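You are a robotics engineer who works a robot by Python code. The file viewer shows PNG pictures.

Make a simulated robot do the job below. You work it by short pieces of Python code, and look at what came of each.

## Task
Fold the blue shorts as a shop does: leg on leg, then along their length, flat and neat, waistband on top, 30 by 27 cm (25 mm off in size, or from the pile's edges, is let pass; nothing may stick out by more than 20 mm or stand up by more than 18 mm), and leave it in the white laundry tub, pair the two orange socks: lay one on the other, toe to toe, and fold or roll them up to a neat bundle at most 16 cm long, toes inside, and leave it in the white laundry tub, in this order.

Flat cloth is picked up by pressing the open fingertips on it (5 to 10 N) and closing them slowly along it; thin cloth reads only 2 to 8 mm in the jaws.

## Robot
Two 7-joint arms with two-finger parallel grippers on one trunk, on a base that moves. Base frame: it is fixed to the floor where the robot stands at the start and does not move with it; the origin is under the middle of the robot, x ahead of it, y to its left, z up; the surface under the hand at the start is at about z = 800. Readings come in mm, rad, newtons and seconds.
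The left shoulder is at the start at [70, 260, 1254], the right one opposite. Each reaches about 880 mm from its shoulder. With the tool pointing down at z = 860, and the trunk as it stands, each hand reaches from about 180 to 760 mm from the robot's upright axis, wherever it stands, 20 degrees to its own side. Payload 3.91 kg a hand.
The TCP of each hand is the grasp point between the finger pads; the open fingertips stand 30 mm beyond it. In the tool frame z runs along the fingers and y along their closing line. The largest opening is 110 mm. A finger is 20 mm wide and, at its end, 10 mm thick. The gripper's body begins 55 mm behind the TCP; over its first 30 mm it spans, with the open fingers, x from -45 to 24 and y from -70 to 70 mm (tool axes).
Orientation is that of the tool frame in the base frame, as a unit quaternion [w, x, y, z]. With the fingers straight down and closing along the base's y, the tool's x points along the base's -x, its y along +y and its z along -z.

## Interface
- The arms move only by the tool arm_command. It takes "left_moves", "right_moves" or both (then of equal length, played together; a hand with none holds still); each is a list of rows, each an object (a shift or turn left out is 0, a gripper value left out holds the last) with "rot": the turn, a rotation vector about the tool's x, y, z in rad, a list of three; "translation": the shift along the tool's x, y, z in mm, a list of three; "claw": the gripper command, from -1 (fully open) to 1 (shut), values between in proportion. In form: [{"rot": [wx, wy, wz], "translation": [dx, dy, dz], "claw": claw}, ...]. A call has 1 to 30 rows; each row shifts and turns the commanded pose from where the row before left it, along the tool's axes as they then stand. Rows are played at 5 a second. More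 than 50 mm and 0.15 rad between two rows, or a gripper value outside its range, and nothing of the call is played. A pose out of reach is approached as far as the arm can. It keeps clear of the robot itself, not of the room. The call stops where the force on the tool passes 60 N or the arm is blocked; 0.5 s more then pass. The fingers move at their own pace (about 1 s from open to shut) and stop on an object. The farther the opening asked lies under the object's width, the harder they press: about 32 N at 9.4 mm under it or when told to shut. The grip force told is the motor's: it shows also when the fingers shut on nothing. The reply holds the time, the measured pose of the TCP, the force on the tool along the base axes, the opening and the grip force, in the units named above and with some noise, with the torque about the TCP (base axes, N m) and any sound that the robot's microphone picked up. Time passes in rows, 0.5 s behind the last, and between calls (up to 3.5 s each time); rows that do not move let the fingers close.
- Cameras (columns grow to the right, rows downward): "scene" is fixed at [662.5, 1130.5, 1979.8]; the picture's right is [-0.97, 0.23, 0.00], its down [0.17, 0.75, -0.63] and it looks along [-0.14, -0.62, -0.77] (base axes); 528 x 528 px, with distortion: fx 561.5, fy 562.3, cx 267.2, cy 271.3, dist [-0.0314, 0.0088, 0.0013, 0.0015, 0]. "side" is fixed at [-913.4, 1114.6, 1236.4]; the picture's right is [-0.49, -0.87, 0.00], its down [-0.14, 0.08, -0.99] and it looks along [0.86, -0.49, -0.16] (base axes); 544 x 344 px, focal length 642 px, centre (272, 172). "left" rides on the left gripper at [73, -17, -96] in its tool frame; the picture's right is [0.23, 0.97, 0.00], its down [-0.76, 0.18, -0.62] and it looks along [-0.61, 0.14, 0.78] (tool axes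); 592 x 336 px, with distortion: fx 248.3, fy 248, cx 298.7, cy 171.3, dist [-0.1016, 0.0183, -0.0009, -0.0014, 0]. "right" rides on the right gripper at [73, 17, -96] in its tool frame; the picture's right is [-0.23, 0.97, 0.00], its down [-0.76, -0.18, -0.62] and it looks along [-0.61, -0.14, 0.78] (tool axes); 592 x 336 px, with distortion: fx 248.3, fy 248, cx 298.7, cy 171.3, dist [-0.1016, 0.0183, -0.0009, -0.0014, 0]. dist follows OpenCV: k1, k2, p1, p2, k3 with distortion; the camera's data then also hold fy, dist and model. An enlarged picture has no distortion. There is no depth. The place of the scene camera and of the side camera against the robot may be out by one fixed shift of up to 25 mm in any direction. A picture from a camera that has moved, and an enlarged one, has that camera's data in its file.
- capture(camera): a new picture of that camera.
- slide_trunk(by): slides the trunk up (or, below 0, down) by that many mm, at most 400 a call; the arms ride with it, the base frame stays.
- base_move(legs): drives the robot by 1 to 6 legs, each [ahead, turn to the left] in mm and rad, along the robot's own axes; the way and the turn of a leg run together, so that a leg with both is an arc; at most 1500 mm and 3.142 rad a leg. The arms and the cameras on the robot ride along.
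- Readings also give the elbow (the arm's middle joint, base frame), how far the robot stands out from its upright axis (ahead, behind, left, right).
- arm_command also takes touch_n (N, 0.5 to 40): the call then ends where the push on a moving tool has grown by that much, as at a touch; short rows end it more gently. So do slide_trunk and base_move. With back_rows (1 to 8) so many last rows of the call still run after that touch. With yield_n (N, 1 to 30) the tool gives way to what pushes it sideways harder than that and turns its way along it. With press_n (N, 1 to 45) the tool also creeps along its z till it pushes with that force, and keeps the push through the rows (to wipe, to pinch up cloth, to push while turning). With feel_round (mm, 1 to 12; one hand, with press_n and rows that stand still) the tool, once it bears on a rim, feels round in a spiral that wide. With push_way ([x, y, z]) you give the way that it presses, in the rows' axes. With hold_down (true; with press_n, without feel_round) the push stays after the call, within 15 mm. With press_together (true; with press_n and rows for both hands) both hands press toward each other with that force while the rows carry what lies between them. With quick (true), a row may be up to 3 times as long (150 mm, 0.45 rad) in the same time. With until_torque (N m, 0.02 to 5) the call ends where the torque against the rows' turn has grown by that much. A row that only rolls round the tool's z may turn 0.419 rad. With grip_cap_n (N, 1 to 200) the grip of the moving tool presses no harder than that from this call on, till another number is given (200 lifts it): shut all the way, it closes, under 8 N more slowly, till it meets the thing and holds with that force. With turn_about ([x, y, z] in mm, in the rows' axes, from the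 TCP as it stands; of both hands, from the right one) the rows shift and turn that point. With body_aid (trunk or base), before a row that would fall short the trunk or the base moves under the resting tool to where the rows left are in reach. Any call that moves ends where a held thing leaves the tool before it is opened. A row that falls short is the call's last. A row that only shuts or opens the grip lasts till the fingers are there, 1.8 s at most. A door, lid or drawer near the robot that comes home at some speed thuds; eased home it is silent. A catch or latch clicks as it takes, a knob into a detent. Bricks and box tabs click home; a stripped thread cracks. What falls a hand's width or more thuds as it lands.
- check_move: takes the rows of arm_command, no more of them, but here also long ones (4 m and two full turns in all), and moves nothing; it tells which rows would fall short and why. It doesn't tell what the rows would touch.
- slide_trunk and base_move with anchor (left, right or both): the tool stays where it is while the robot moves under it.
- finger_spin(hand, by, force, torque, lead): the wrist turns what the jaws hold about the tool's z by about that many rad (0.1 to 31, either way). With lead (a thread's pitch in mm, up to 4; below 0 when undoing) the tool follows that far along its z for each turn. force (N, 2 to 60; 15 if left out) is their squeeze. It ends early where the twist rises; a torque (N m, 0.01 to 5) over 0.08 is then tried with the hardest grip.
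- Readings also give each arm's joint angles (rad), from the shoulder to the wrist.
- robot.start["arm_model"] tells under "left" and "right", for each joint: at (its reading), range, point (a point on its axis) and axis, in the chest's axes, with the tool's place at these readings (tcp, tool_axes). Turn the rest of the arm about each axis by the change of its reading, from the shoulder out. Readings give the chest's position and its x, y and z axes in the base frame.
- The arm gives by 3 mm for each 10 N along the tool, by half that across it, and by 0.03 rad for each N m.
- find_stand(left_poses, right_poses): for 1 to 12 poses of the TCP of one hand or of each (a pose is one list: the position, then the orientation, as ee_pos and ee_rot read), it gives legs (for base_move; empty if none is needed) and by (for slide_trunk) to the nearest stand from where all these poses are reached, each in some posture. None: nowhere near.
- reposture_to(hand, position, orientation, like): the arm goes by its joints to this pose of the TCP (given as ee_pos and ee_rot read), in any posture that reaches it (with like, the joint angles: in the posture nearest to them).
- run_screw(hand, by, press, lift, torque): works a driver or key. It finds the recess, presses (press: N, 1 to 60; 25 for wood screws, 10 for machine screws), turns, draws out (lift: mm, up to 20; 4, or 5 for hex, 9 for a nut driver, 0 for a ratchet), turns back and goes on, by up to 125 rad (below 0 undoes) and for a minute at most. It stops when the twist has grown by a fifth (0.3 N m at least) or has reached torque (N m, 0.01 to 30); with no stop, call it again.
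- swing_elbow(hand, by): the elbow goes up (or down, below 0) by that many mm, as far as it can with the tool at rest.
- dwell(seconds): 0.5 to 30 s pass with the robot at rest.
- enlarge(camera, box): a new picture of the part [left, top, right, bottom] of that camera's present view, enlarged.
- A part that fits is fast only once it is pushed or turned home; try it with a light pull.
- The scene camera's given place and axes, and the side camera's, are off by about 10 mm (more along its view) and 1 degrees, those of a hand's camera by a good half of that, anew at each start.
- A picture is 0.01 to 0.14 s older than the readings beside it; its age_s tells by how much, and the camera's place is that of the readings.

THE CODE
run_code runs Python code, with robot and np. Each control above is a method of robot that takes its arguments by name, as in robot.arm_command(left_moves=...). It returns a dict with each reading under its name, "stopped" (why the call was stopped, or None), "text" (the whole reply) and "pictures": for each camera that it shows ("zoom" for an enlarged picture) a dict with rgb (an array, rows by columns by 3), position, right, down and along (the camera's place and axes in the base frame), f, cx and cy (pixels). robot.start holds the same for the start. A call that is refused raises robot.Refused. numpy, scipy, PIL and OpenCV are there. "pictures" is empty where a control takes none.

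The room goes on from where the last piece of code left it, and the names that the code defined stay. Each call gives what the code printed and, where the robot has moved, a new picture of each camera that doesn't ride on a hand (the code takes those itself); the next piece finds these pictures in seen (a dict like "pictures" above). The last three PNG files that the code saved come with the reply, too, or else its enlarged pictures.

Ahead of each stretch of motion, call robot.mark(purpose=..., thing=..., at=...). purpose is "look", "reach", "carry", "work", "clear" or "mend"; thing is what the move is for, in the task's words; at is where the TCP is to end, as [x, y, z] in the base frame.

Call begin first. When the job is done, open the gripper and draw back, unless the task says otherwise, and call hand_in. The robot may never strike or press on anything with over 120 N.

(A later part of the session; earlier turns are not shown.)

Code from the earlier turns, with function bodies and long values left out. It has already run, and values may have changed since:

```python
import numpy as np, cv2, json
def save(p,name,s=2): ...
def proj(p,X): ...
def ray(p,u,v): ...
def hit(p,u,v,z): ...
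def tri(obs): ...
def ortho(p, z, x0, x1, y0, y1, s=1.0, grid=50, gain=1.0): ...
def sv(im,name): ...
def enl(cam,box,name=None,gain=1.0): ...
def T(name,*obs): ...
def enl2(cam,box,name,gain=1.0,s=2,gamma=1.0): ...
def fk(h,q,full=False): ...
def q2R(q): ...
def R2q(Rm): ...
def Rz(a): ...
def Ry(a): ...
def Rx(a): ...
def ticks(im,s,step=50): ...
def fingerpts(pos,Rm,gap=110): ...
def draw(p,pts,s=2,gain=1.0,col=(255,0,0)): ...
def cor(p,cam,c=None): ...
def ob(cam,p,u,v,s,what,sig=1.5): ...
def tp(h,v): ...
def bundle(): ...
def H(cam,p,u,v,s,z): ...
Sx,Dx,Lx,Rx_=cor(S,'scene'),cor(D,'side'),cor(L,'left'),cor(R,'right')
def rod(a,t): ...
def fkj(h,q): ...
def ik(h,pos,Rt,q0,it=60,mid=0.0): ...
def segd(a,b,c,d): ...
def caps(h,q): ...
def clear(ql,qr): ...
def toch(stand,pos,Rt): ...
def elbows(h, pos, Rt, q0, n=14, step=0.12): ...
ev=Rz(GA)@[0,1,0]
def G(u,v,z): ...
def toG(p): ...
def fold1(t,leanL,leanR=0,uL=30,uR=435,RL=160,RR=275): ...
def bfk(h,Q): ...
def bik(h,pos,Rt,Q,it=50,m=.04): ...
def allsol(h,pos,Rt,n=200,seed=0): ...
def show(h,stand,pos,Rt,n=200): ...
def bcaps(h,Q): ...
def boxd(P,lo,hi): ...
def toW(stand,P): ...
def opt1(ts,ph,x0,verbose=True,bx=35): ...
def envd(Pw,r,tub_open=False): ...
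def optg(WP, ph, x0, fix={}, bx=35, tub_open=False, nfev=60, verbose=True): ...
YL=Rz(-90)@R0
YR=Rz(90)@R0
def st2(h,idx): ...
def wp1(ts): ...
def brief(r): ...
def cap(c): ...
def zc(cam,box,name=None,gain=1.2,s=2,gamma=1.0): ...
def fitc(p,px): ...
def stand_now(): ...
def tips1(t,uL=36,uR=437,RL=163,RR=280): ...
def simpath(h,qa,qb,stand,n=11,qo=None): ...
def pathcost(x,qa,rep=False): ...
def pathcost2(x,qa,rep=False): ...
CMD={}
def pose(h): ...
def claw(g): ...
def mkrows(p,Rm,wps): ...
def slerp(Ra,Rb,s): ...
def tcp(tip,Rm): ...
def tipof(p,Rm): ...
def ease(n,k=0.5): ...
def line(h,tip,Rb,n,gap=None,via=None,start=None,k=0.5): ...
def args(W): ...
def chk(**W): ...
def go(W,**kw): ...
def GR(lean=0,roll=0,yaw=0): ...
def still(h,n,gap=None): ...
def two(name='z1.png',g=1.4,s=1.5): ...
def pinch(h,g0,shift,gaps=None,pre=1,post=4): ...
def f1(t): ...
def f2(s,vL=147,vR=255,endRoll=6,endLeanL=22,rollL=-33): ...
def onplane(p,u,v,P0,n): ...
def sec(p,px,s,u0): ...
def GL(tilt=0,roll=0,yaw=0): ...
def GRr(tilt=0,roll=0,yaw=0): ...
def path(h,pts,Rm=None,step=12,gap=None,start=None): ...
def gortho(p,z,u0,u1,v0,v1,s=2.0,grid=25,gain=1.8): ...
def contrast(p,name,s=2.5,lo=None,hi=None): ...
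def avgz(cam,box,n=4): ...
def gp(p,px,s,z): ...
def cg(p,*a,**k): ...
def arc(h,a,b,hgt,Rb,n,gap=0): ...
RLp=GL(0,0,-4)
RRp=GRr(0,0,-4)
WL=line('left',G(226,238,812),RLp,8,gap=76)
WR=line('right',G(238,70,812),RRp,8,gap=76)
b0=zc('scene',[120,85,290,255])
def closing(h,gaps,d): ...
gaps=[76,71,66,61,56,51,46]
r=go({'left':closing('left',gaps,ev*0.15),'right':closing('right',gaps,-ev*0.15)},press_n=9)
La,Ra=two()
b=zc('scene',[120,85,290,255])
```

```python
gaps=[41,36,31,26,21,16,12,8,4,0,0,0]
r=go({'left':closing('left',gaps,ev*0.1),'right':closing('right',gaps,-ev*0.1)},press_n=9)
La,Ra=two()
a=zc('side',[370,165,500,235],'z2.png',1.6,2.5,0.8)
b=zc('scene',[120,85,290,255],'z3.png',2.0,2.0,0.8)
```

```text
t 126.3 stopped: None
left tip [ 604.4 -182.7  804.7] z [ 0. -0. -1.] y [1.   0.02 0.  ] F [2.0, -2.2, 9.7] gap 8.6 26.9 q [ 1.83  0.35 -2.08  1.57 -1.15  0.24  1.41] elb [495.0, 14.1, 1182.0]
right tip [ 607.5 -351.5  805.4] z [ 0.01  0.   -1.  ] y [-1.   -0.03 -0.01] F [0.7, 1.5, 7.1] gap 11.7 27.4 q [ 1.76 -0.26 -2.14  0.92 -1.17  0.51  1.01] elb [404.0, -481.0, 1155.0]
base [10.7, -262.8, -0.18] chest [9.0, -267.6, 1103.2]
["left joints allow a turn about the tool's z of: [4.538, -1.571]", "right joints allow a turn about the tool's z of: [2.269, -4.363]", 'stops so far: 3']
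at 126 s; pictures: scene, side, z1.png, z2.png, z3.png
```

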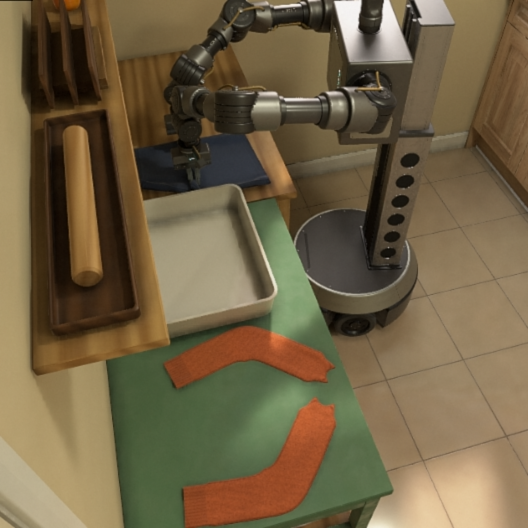

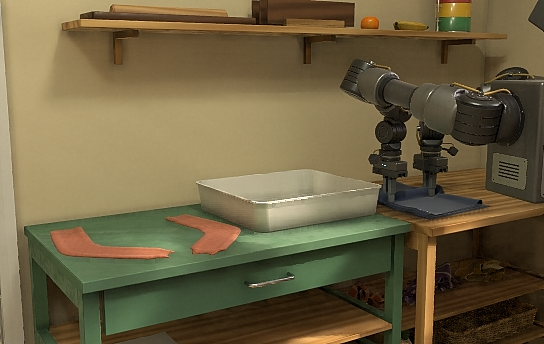

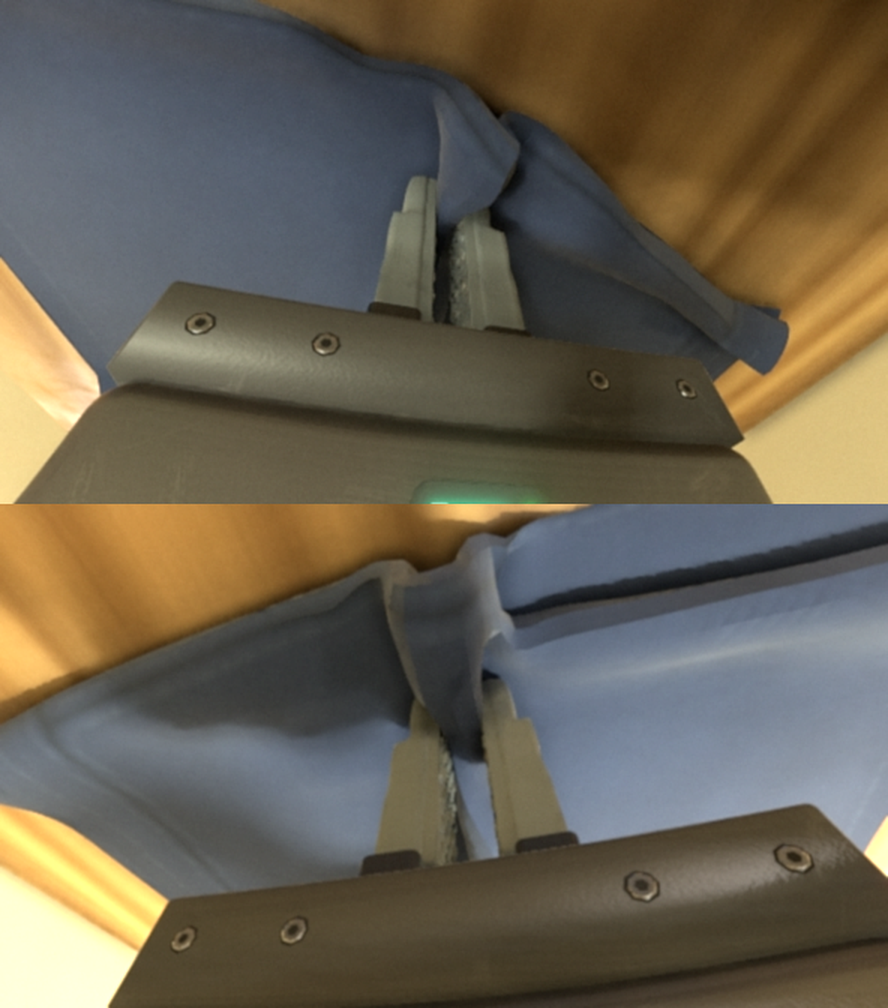

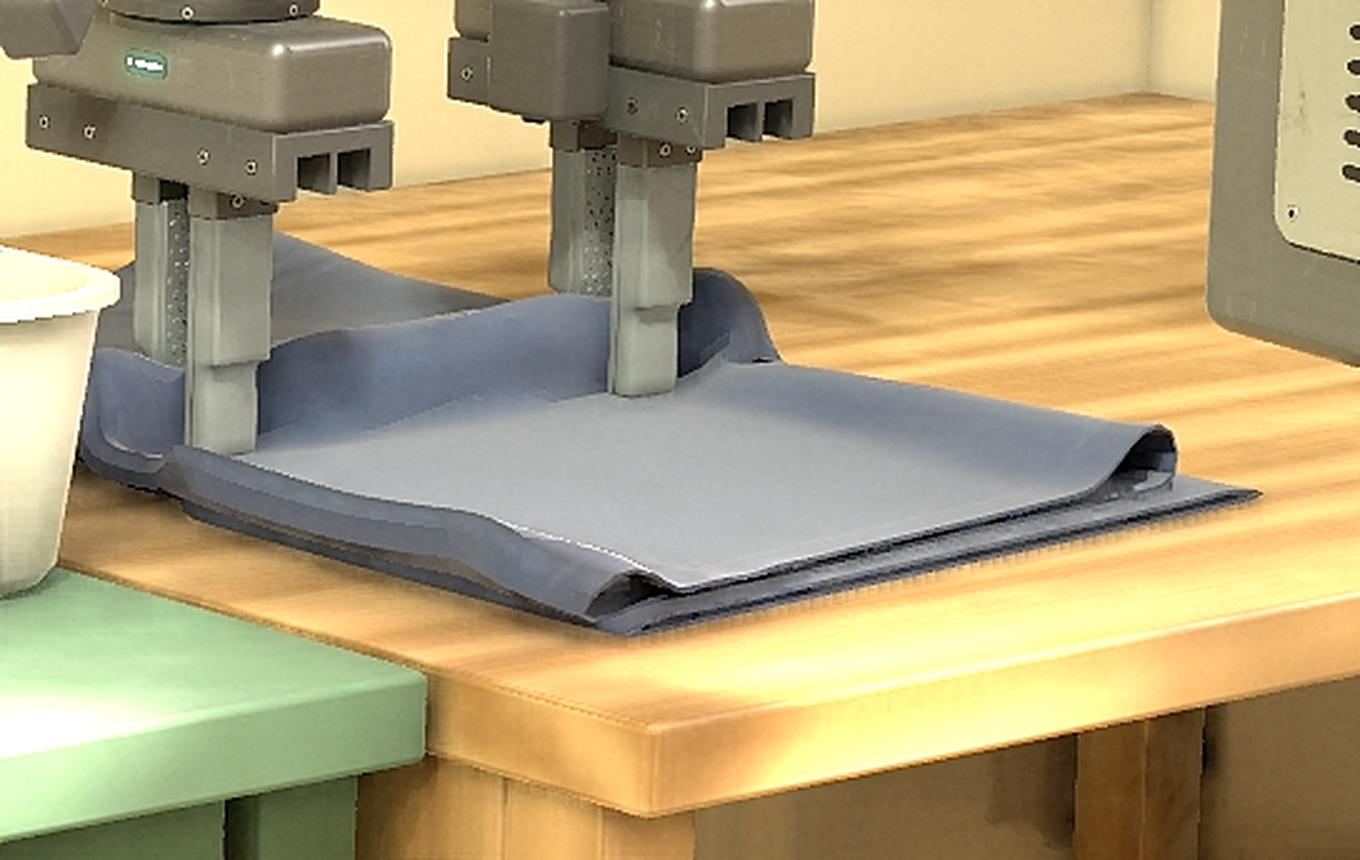

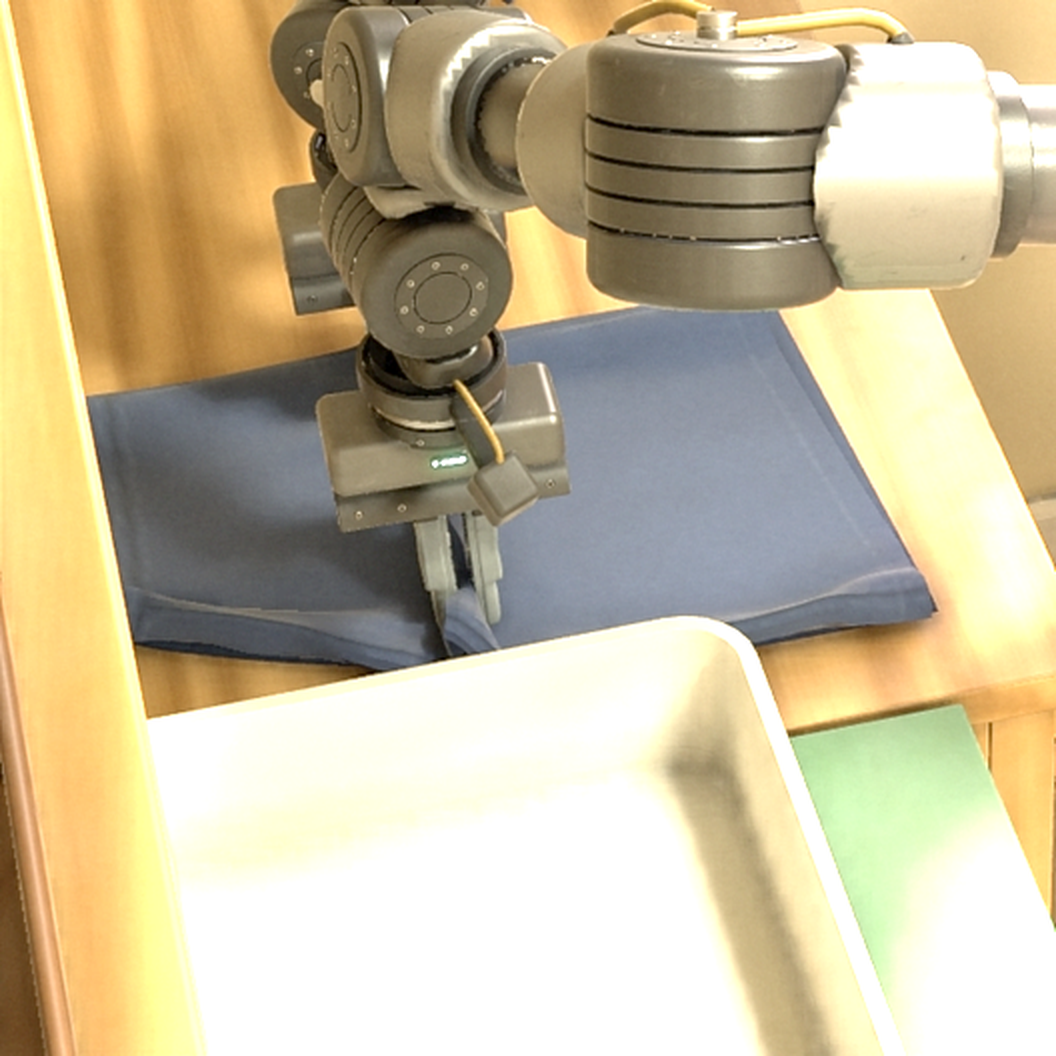

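```python
CMD.clear()
tl,tr=tipof(*pose('left')),tipof(*pose('right')); print(tl,tr)
WL=line('left',tl+[-10,0,255],Ry(-8)@RLp,22,gap=0); WR=line('right',tr+[-10,0,255],Ry(-8)@RRp,22,gap=0)
chk(left=WL,right=WR)
tb=zc('scene',[120,170,300,350])
sv(np.hstack([ortho(tb,803,440,900,-120,420,1.4,25,1.2),ortho(tb,886,440,900,-120,420,1.4,25,1.2)]),'z1.png')
sv(np.hstack([ortho(Rx_,803,440,900,-120,420,1.4,25,1.0),ortho(Lx,803,440,900,-120,420,1.4,25,1.2)]),'z2.png')
def st3(h):
    Y=Rz(2.3)@(YL if h=='left' else YR); y=215 if h=='left' else 47
    return [([600,y,1160],Ry(-8)@Y,[10,10,5]),([700,y,1085],Ry(-35)@Y,[10,8,5]),([790,y,1015],Ry(-38)@Y,[10,6,4]),([700,y,900],Ry(-35)@Y,[10,6,4]),([600,y,828],Ry(-26)@Y,[8,3,3])]
x0=np.concatenate([[1.2],[12],[0.04],np.tile([1.9,.3,-2.0,1.4,-1.1,.2,1.2],5),np.tile([1.9,0,-2.0,1.4,-1.1,.2,1.2],5)])
_=optg({h:st3(h) for h in('left','right')},[0]*5,x0,{'by':115,'hd':2},bx=15,tub_open=True)
```

```text
[ 604.38581459 -182.68389426  804.70024004] [ 607.46969595 -351.49759977  805.40048005]
left_moves 22 max step 14.5 0.008
right_moves 22 max step 14.5 0.008
every row is in reach
cost 1.1 by 115 cz [1240.] hd [2.] clear [57. 60. 68. 63. 64.]
left err [0. 0. 0. 0. 0.] rot [[-0.0, -2.0, 0.0], [1.0, 2.0, -0.0], [-1.0, -1.0, 0.0], [0.0, 0.0, 0.0], [0.0, 0.0, -0.0]] env [ 64.  69.  78. 174. 207.]
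[[ 2.29  0.08 -2.13  1.47 -1.1   0.6   1.39]
 [ 2.12  0.06 -2.22  1.51 -0.9   0.01  1.47]
 [ 1.89 -0.02 -2.32  1.14 -0.74 -0.04  1.29]
 [ 1.76  0.03 -2.32  1.44 -0.76 -0.32  1.44]
 [ 1.67  0.05 -2.32  1.64 -0.81 -0.4   1.58]]
right err [0. 0. 0. 0. 0.] rot [[1.0, -2.0, -0.0], [-1.0, 1.0, 0.0], [1.0, -1.0, -0.0], [-0.0, 0.0, -0.0], [-0.0, 0.0, 0.0]] env [ 70.  73.  82. 177. 210.]
[[ 2.29  0.1  -2.11  1.5  -1.13  0.58  1.37]
 [ 2.13  0.07 -2.22  1.54 -0.95 -0.01  1.46]
 [ 1.9   0.01 -2.32  1.18 -0.78 -0.08  1.28]
 [ 1.77  0.04 -2.32  1.47 -0.8  -0.34  1.44]
 [ 1.68  0.04 -2.32  1.66 -0.85 -0.41  1.59]]
at 126 s; pictures: scene, side, z1.png, z2.png
```

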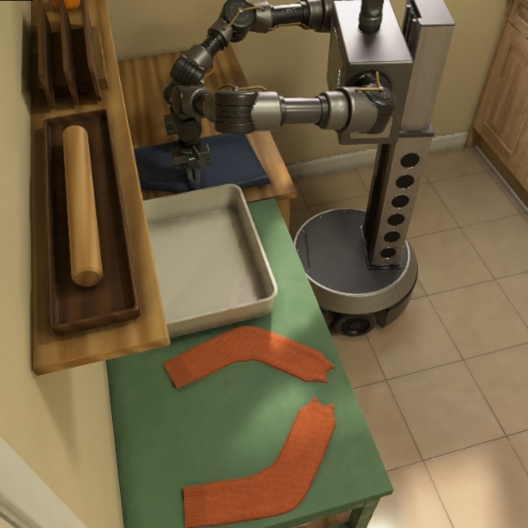

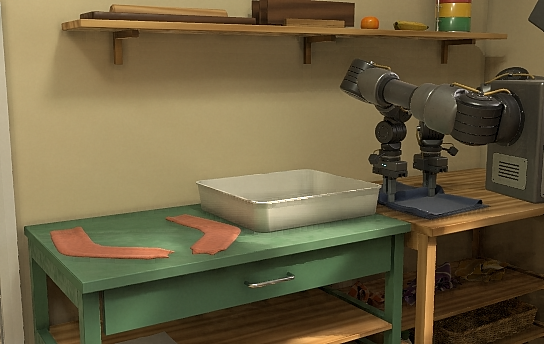

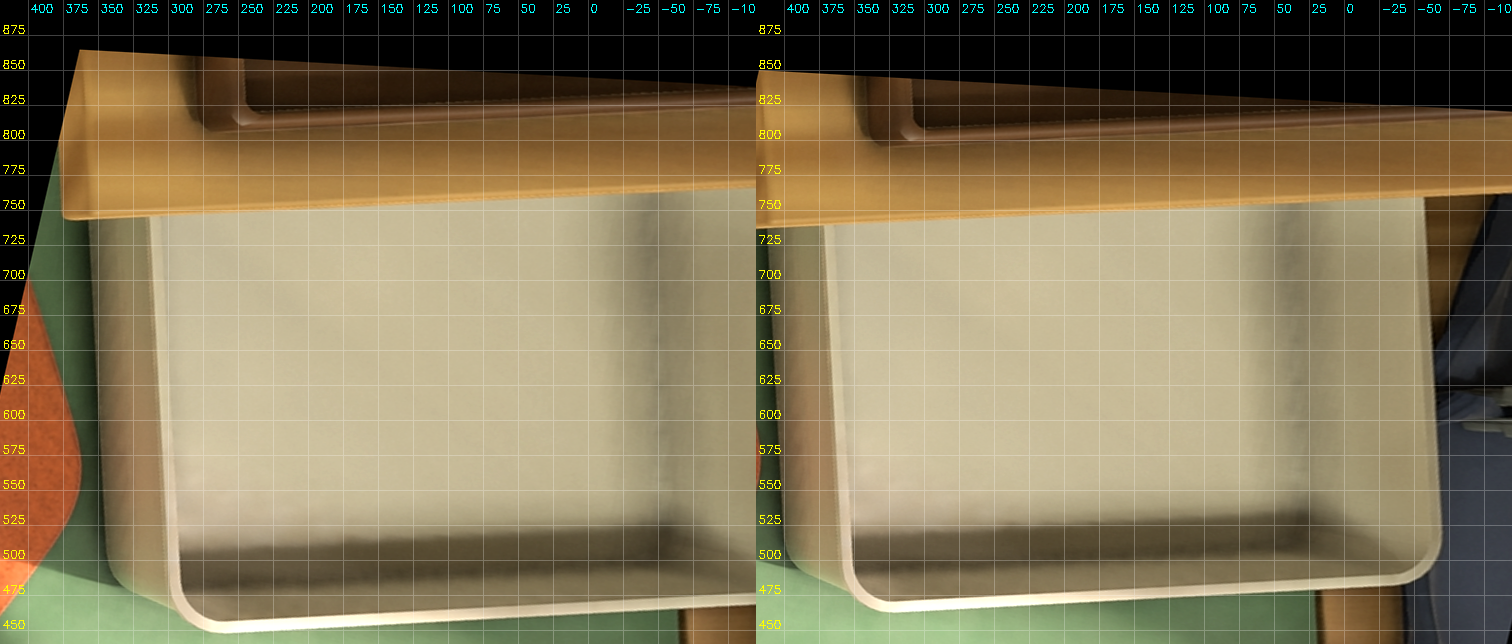

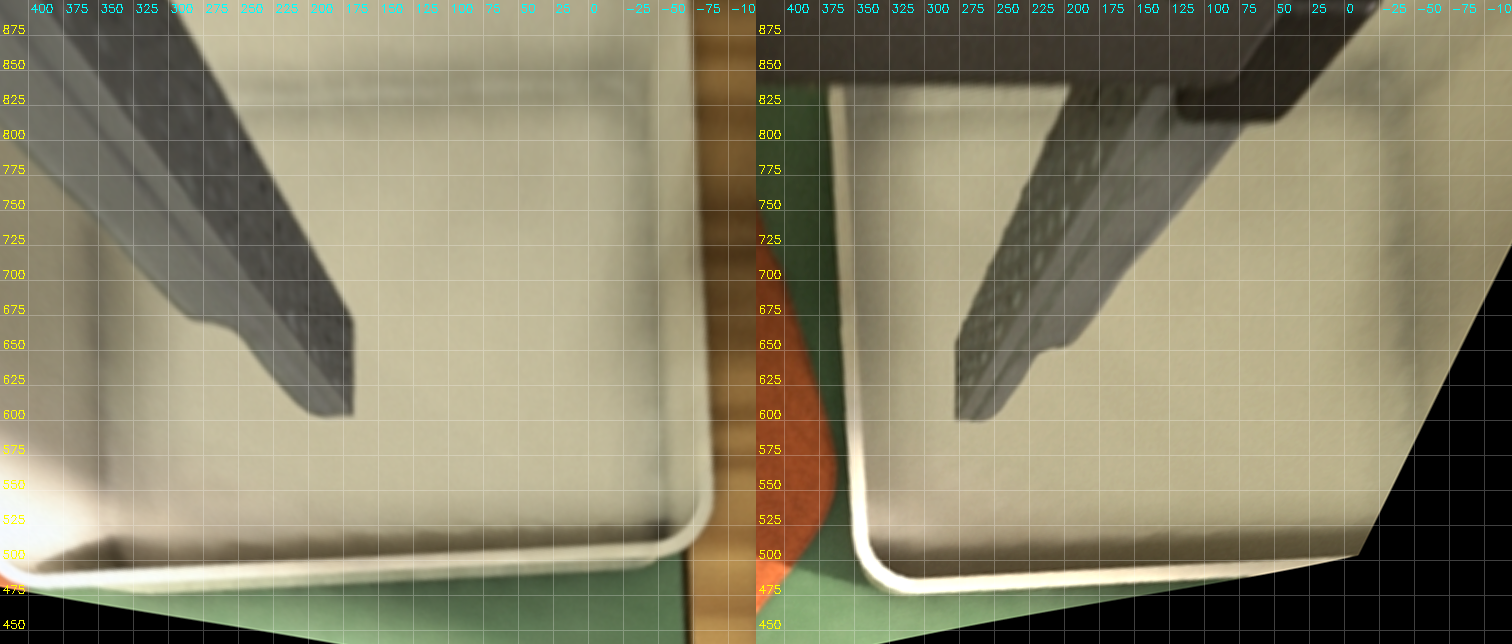

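```python
robot.mark(purpose='work',thing='blue shorts, fold in half along their length',at=[float(v) for v in WR[-1][0]])
r=go({'left':WL,'right':WR})
La,Ra=two()
a=zc('side',[350,100,520,240],'z2.png',1.6,2.5,0.8)
b=zc('scene',[110,40,290,220],'z3.png',2.0,2.0,0.8)
```

```text
t 131.1 stopped: None
left tip [ 594.7 -181.4 1053.5] z [ 0.14 -0.   -0.99] y [0.99 0.02 0.14] F [0.1, -2.0, -0.4] gap 7.8 25.7 q [ 2.39  0.3  -2.15  1.63 -1.22  0.62  1.44] elb [401.0, 16.0, 1361.0]
right tip [ 599.8 -352.  1055.8] z [ 0.13 -0.   -0.99] y [-0.99 -0.02 -0.13] F [-0.3, 1.6, -1.7] gap 8.6 30.8 q [ 2.26 -0.24 -2.14  1.   -1.25  0.84  1.02] elb [337.0, -475.0, 1321.0]
base [10.6, -262.8, -0.18] chest [10.7, -267.6, 1102.8]
left OFF by 6.4
right OFF by 5.3
["left joints allow a turn about the tool's z of: [4.538, -1.571]", "right joints allow a turn about the tool's z of: [2.094, -1.92]", 'stops so far: 3']
at 135 s; pictures: scene, side, z1.png, z2.png, z3.png
```

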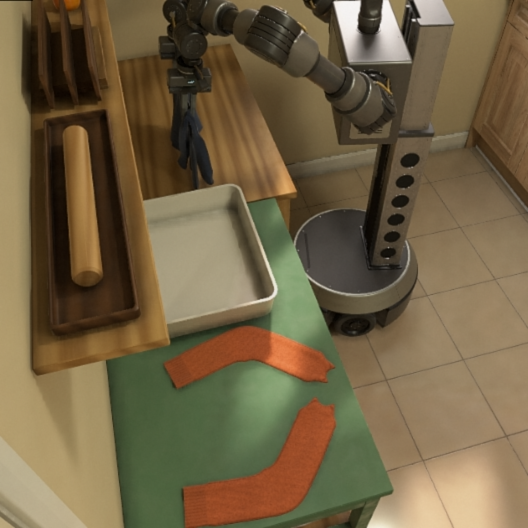

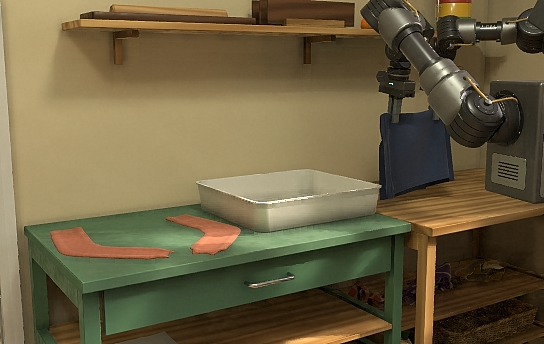

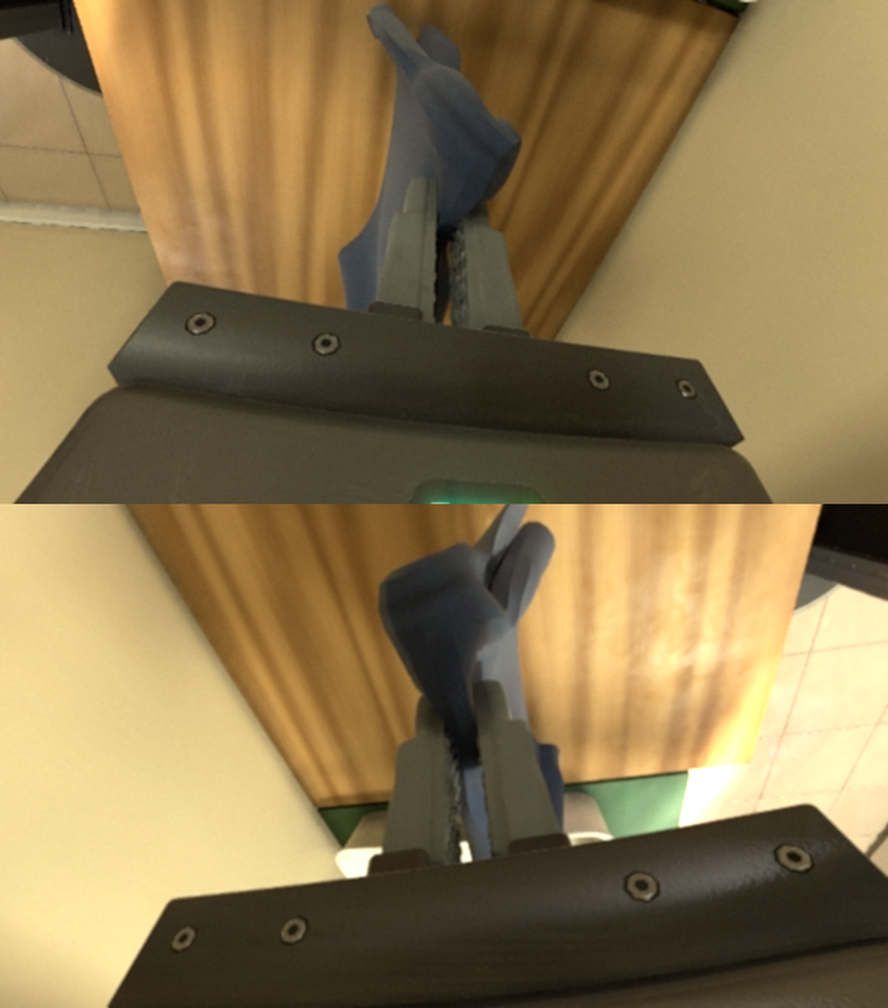

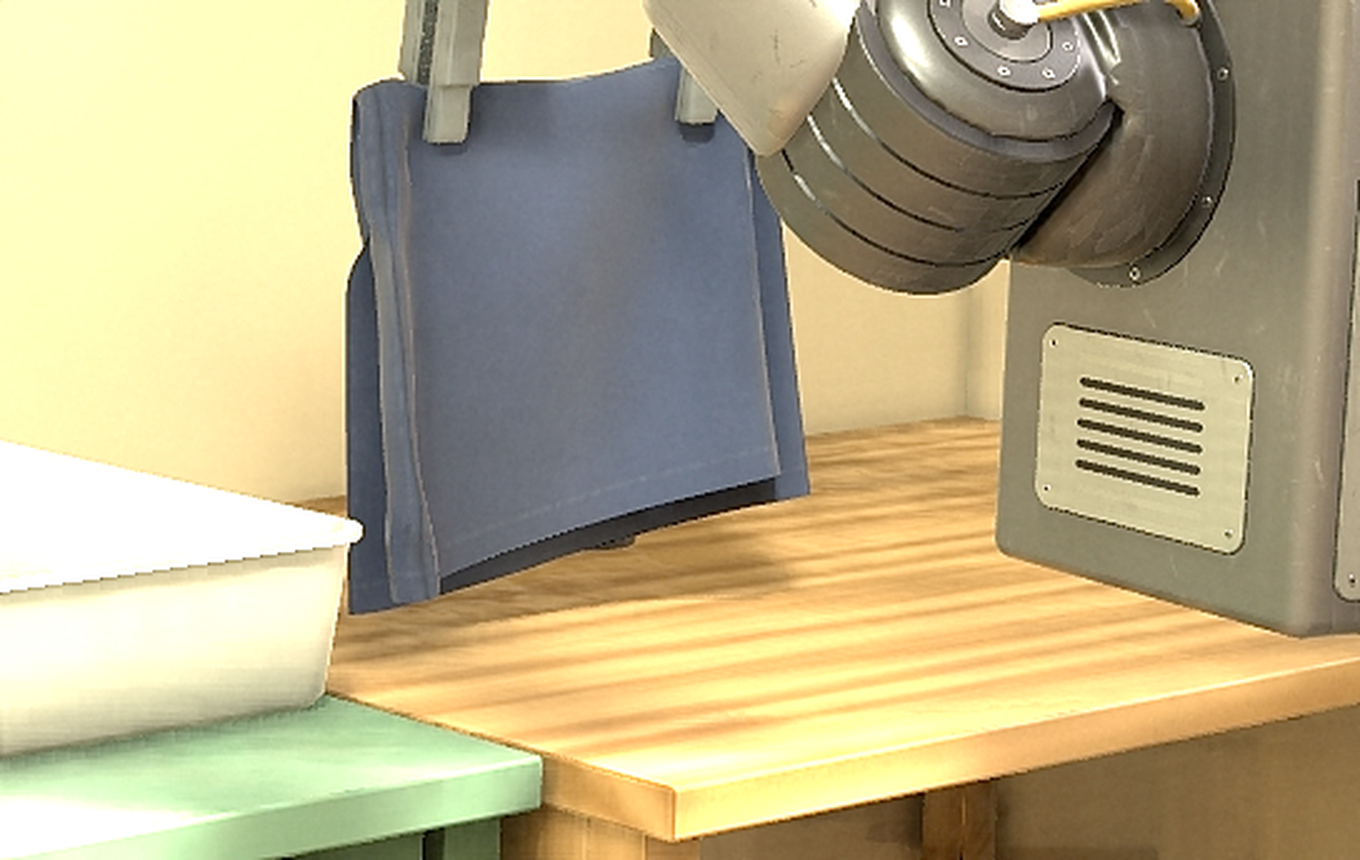

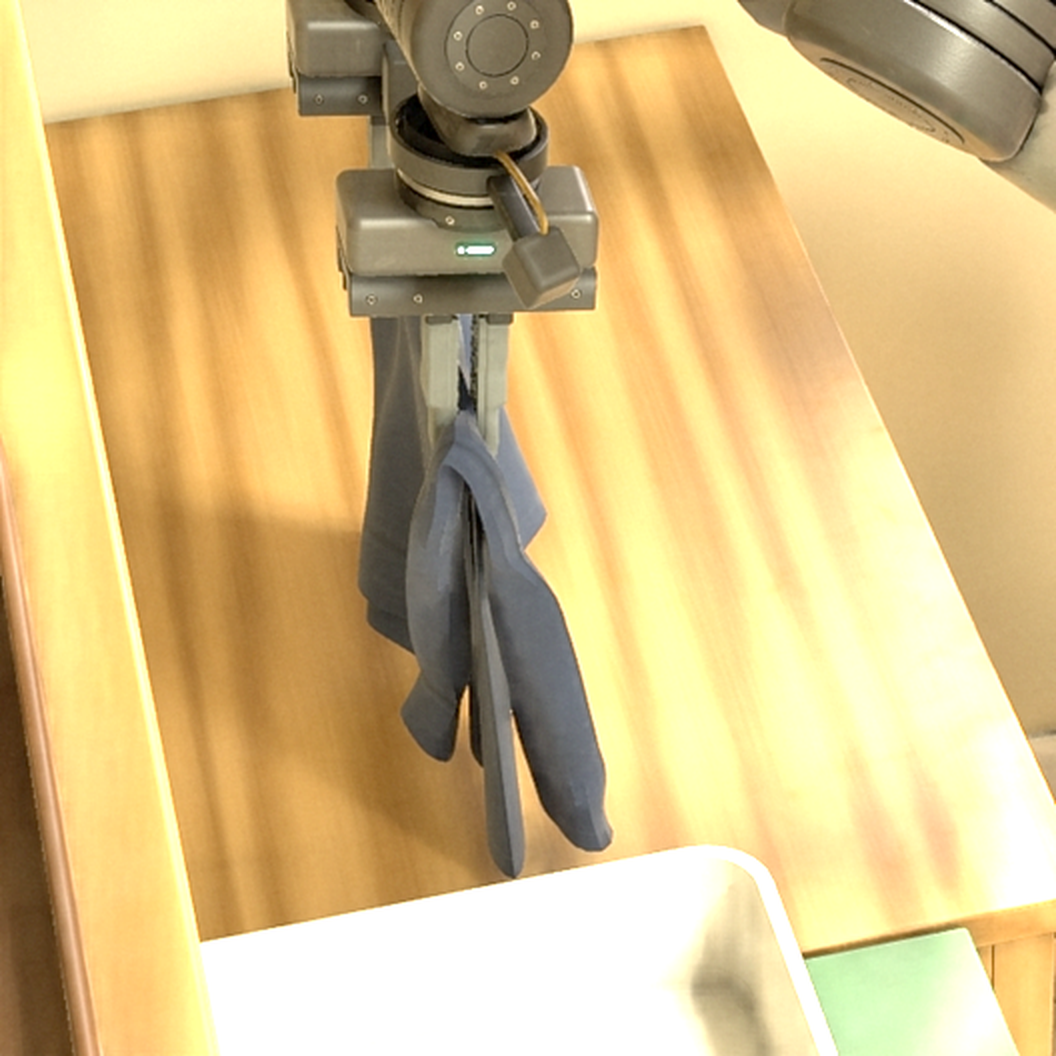

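```python
for nm,(u,v) in dict(hemo=(350,612),hemi=(810,495),topi=(779,474),waist=(620,547),apexL=(380,82)).items():
    print(nm,np.round(onplane(a,u/2.5,v/2.5,[600,0,0],np.array([1.,0,0]))))
CMD.clear()
robot.mark(purpose='carry',thing='blue shorts to the white laundry tub',at=[600,130,1200])
r=brief(robot.slide_trunk(by=120))
r=brief(robot.base_move(legs=[[0,2.03],[205,0],[205,-1.05],[0,-0.76]]))
print(stand_now())
La,Ra=two()
a=zc('side',[180,40,400,220],'z2.png',1.6,2.5,0.8)
```

```text
hemo [ 600. -144.  817.]
hemi [ 600. -459.  848.]
topi [ 600. -435.  861.]
waist [ 600. -323.  833.]
apexL [ 600. -154. 1081.]
t 137.3 stopped: None
left tip [ 595.7 -181.5 1172.6] z [ 0.13  0.   -0.99] y [0.99 0.02 0.13] F [0.0, -1.9, -0.8] gap 7.8 25.4 q [ 2.39  0.31 -2.15  1.63 -1.22  0.62  1.44] elb [403.0, 16.0, 1480.0]
right tip [ 600.2 -352.1 1174.7] z [ 0.13  0.   -0.99] y [-0.99 -0.02 -0.13] F [0.2, 1.9, -2.0] gap 8.6 30.4 q [ 2.26 -0.24 -2.14  1.   -1.25  0.84  1.03] elb [337.0, -476.0, 1442.0]
base [10.7, -262.8, -0.18] chest [11.2, -267.6, 1223.4]
t 149.3 stopped: None
left tip [ 548.2  335.2 1174.1] z [ 0.13  0.03 -0.99] y [0.96 0.24 0.14] F [0.4, -1.8, -0.7] gap 7.0 22.9 q [ 2.39  0.31 -2.15  1.63 -1.22  0.62  1.44] elb [317.0, 486.0, 1481.0]
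right tip [ 589.8  169.3 1175.7] z [ 0.13  0.03 -0.99] y [-0.96 -0.24 -0.13] F [-0.3, 1.3, -1.9] gap 7.4 26.5 q [ 2.26 -0.24 -2.14  1.   -1.25  0.84  1.02] elb [360.0, -8.0, 1442.0]
base [-5.1, 123.8, 0.041] chest [-3.2, 122.8, 1223.4]
(-3.2, 122.8, np.float64(2.2638165187296733), 1223.4)
at 151 s; pictures: scene, side, z1.png, z2.png
```

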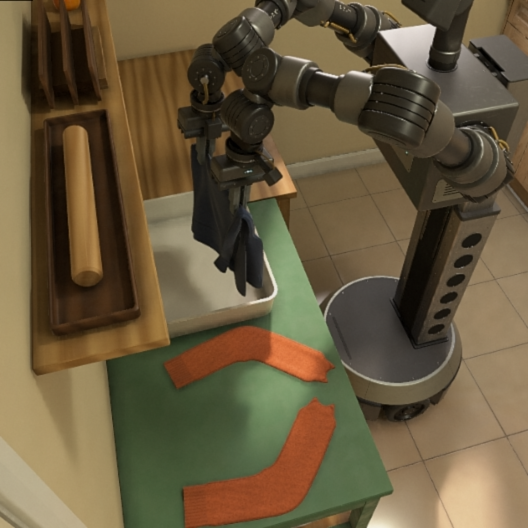

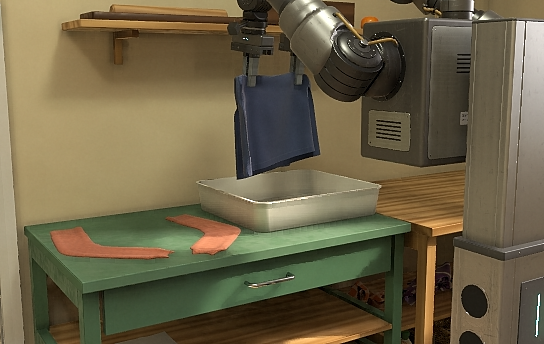

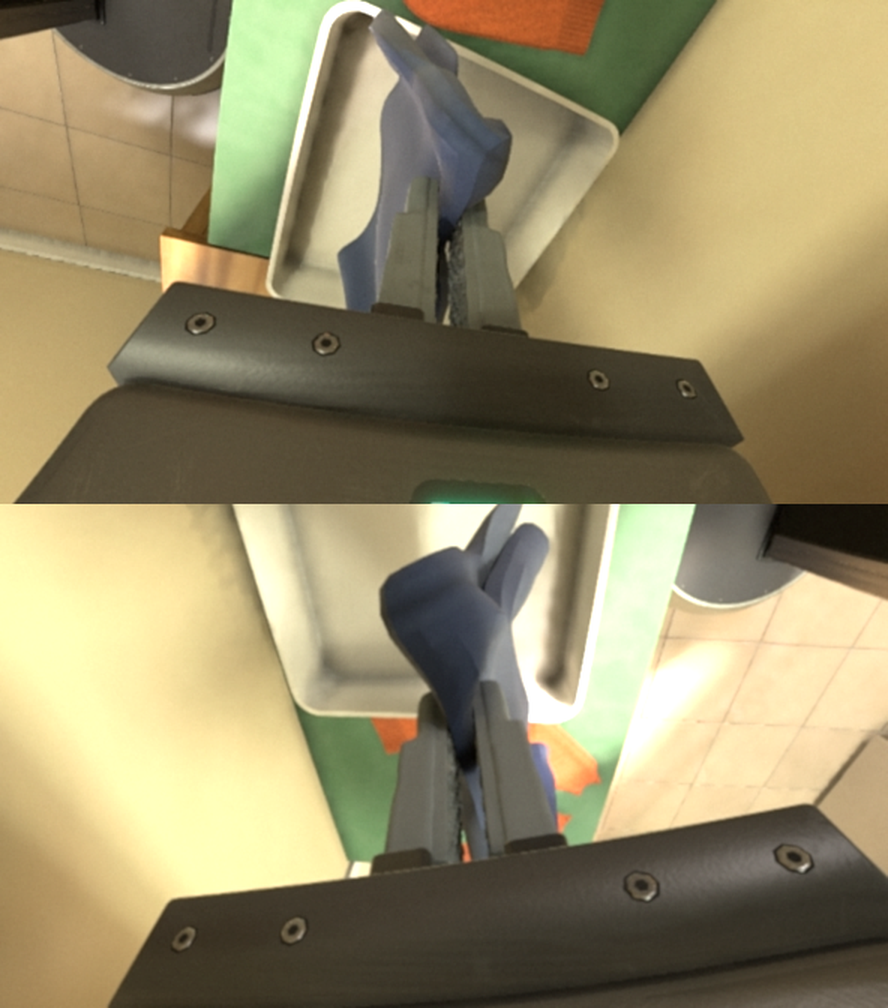

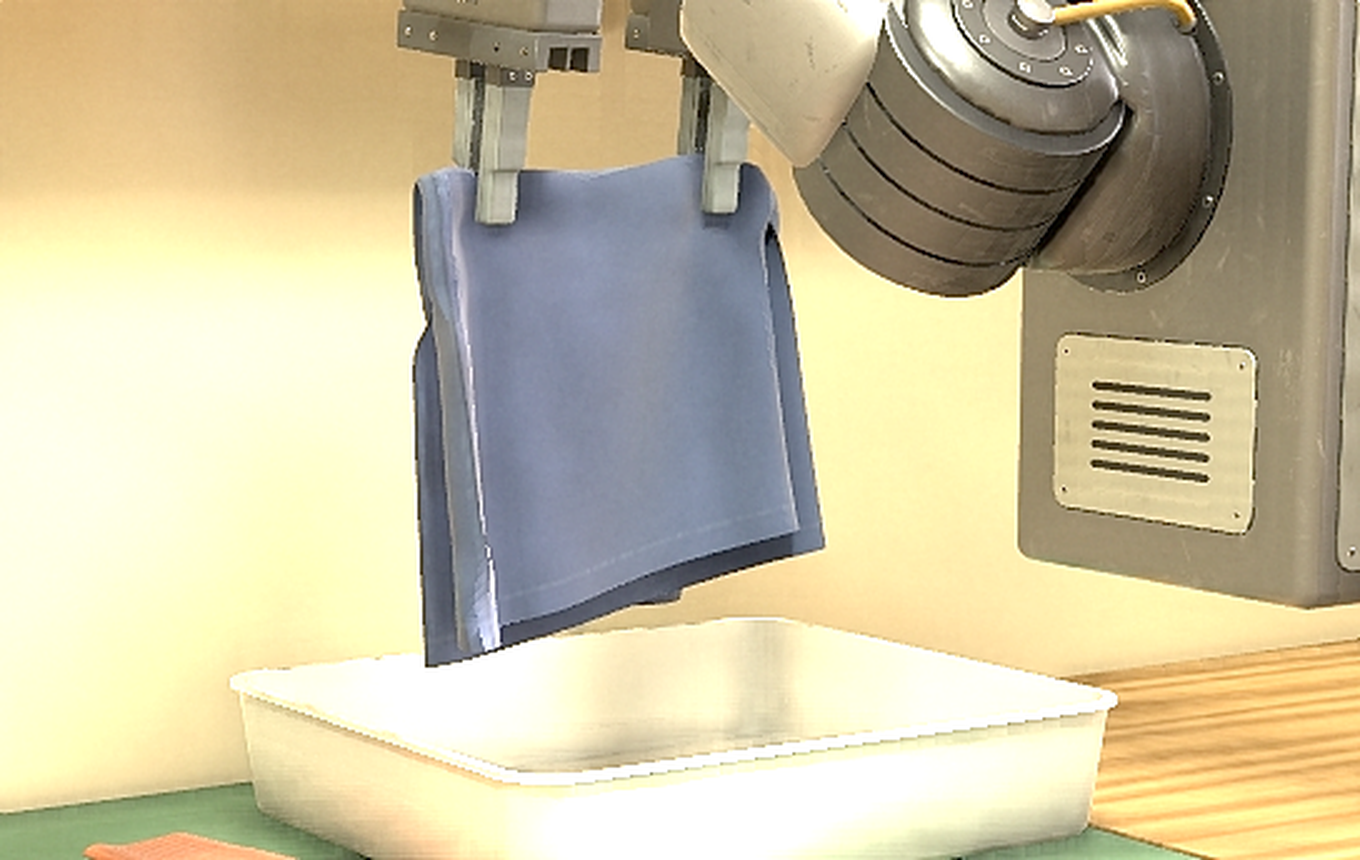

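```python
tl,tr=tipof(*pose('left')),tipof(*pose('right')); w=(tl-tr); w[2]=0; D_=np.linalg.norm(w); w/=D_; nn=np.array([w[1],-w[0],0]); print(D_,w,nn)
def rel(X): d=X-tr; return np.round([d@nn,d@w,d[2]])
b=zc('scene',[160,150,310,300],'z1.png',2.0,2.0,0.8)
for nm,(u,v) in dict(hemo=(427,666),topo=(480,652),hemi=(825,546),topi=(798,530),waist=(660,602),apexL=(430,175),apexR=(755,165),apexM=(590,180)).items():
    print(nm,[rel(onplane(a,u/2.5,v/2.5,tr+nn*o,nn)).tolist() for o in(-15,8,30)])
c=zc('left',[180,0,400,220],'z2.png',1.7,2.0,0.9)
d=zc('right',[200,0,420,220],'z3.png',1.7,2.0,0.9)
```

```text
171.1020476576417 [-0.2431836   0.96998028  0.        ] [0.96998028 0.2431836  0.        ]
hemo [[-15.0, 226.0, -236.0], [8.0, 206.0, -241.0], [30.0, 187.0, -246.0]]
topo [[-15.0, 188.0, -233.0], [8.0, 168.0, -238.0], [30.0, 148.0, -243.0]]
hemi [[-15.0, -89.0, -202.0], [8.0, -115.0, -207.0], [30.0, -139.0, -211.0]]
topi [[-15.0, -65.0, -190.0], [8.0, -90.0, -195.0], [30.0, -114.0, -199.0]]
waist [[-15.0, 51.0, -220.0], [8.0, 28.0, -226.0], [30.0, 6.0, -231.0]]
apexL [[-15.0, 221.0, 22.0], [8.0, 201.0, 21.0], [30.0, 182.0, 21.0]]
apexR [[-15.0, -25.0, 24.0], [8.0, -49.0, 24.0], [30.0, -73.0, 23.0]]
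apexM [[-15.0, 106.0, 18.0], [8.0, 84.0, 17.0], [30.0, 63.0, 16.0]]
at 151 s; pictures: z1.png, z2.png, z3.png
```

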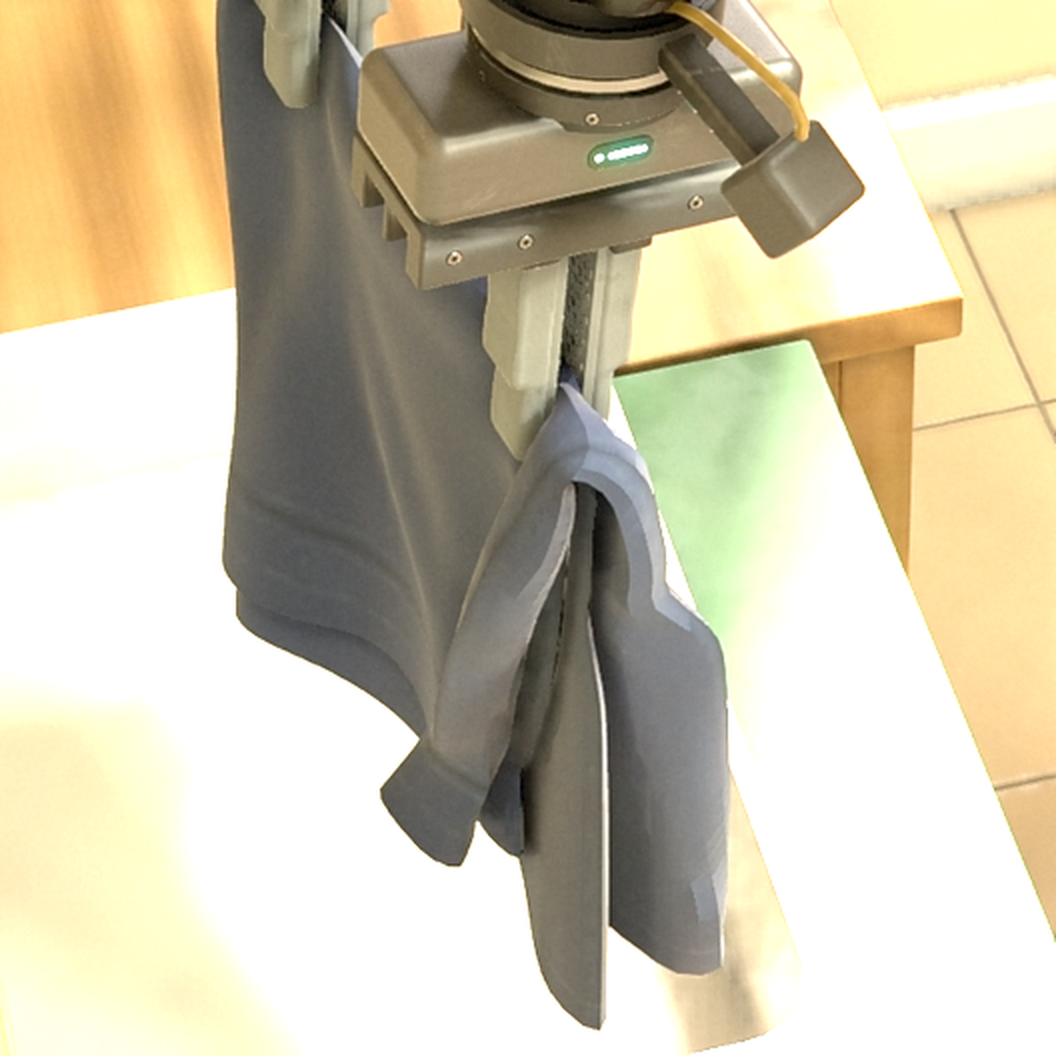

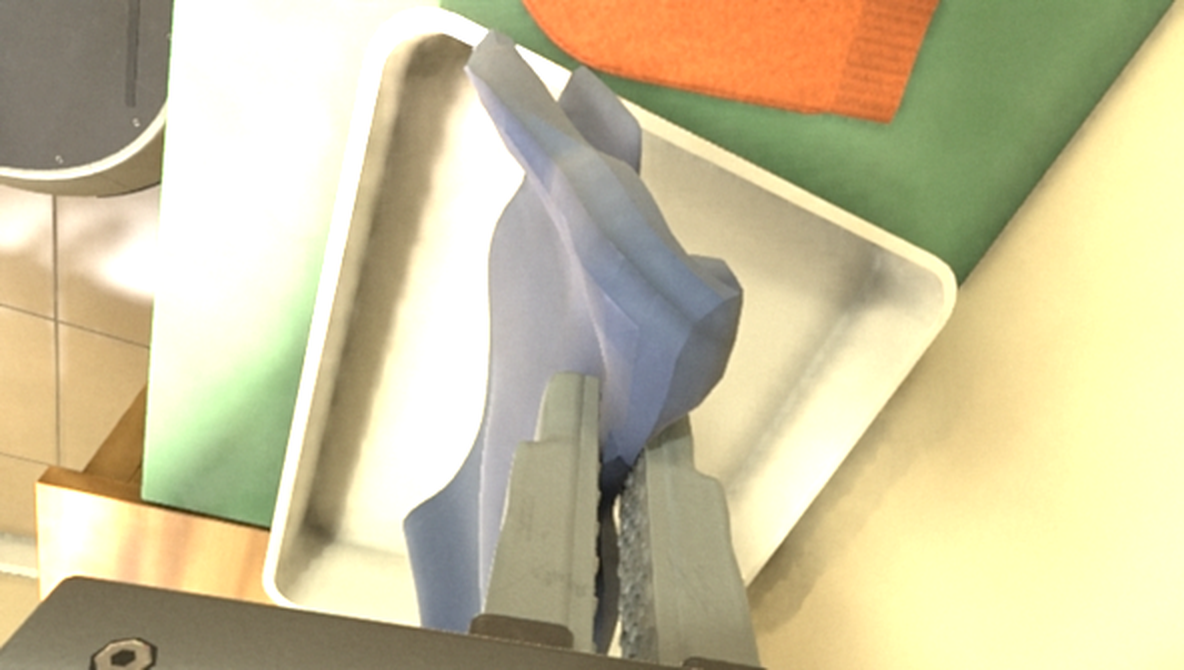

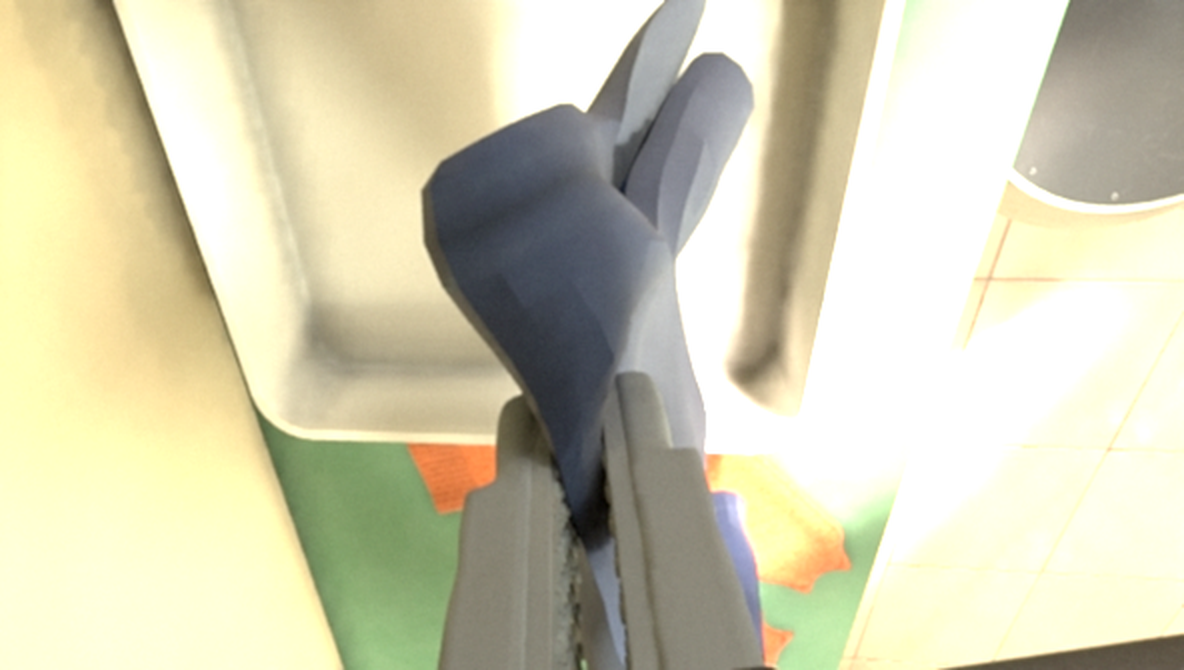

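```python
print('inner corners',rel(tri([(a,825/2.5,546/2.5),(d,720/2,55/2)])[0]),rel(tri([(a,798/2.5,530/2.5),(d,720/2,55/2)])[0]),rel(tri([(a,427/2.5,666/2.5),(b,600/2,1028/2)])[0]),rel(tri([(a,480/2.5,652/2.5),(b,705/2,972/2)])[0]))
TA=2.3; ta=Rz(TA)@[1,0,0]; tb_=Rz(TA)@[0,1,0]; T0=np.array([495,-49,0.])
def TB(a,b,z): return T0+ta*a+tb_*b+[0,0,z]
def toT(p): d=np.array([p[0],p[1],0])-T0; return np.round([d@ta,d@tb_],1)
def TL_(tilt): return Rz(TA)@Ry(-tilt)@YL
def TR_(tilt): return Rz(TA)@Ry(-tilt)@YR
print(toT(tl),toT(tr))
def pairpath(mids,yaws,tilts,D=169.0):
    WL=[];WR=[]
    for m,yw,ti in zip(mids,yaws,tilts):
        Rzz=Rz(yw); Rl=Rzz@Ry(-ti)@YL; Rr=Rzz@Ry(-ti)@YR; wv=Rzz@[0,D/2,0]
        WL.append((tcp(m+wv,Rl),Rl,0)); WR.append((tcp(m-wv,Rr),Rr,0))
    return WL,WR
m0=(tl+tr)/2; yaw0=np.degrees(np.arctan2(-w[0],w[1])); BM=92+84.5
ss=ease(24,0.8); m1=TB(130,BM-15,1182); m2=TB(288,BM,1058)
mids=[m0*(1-s)**2+2*s*(1-s)*m1+s*s*m2 for s in ss]
WL,WR=pairpath(mids,[yaw0+(TA-yaw0)*min(1,s*1.7) for s in ss],[8+30*s for s in ss])
for k in range(0,24,3): print(toT(tipof(*WL[k][:2])),round(tipof(*WL[k][:2])[2]))
chk(left=WL,right=WR)
```

```text
inner corners [ -47.  -39. -193.] [ -40.  -35. -185.] [  10.  204. -241.] [ -29.  204. -231.]
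[ 68.6 381.8] [103.5 214.3]
[ 70.2 377.5] 1175
[ 80.6 357.3] 1175
[100.5 328.5] 1172
[130.6 299.8] 1161
[169.8 277.3] 1142
[210.  264.2] 1116
[248.5 259.7] 1088
[277.9 260.2] 1066
left_moves 24 max step 16.3 0.037
right_moves 24 max step 16.2 0.037
every row is in reach
at 151 s; pictures: scene, side
```

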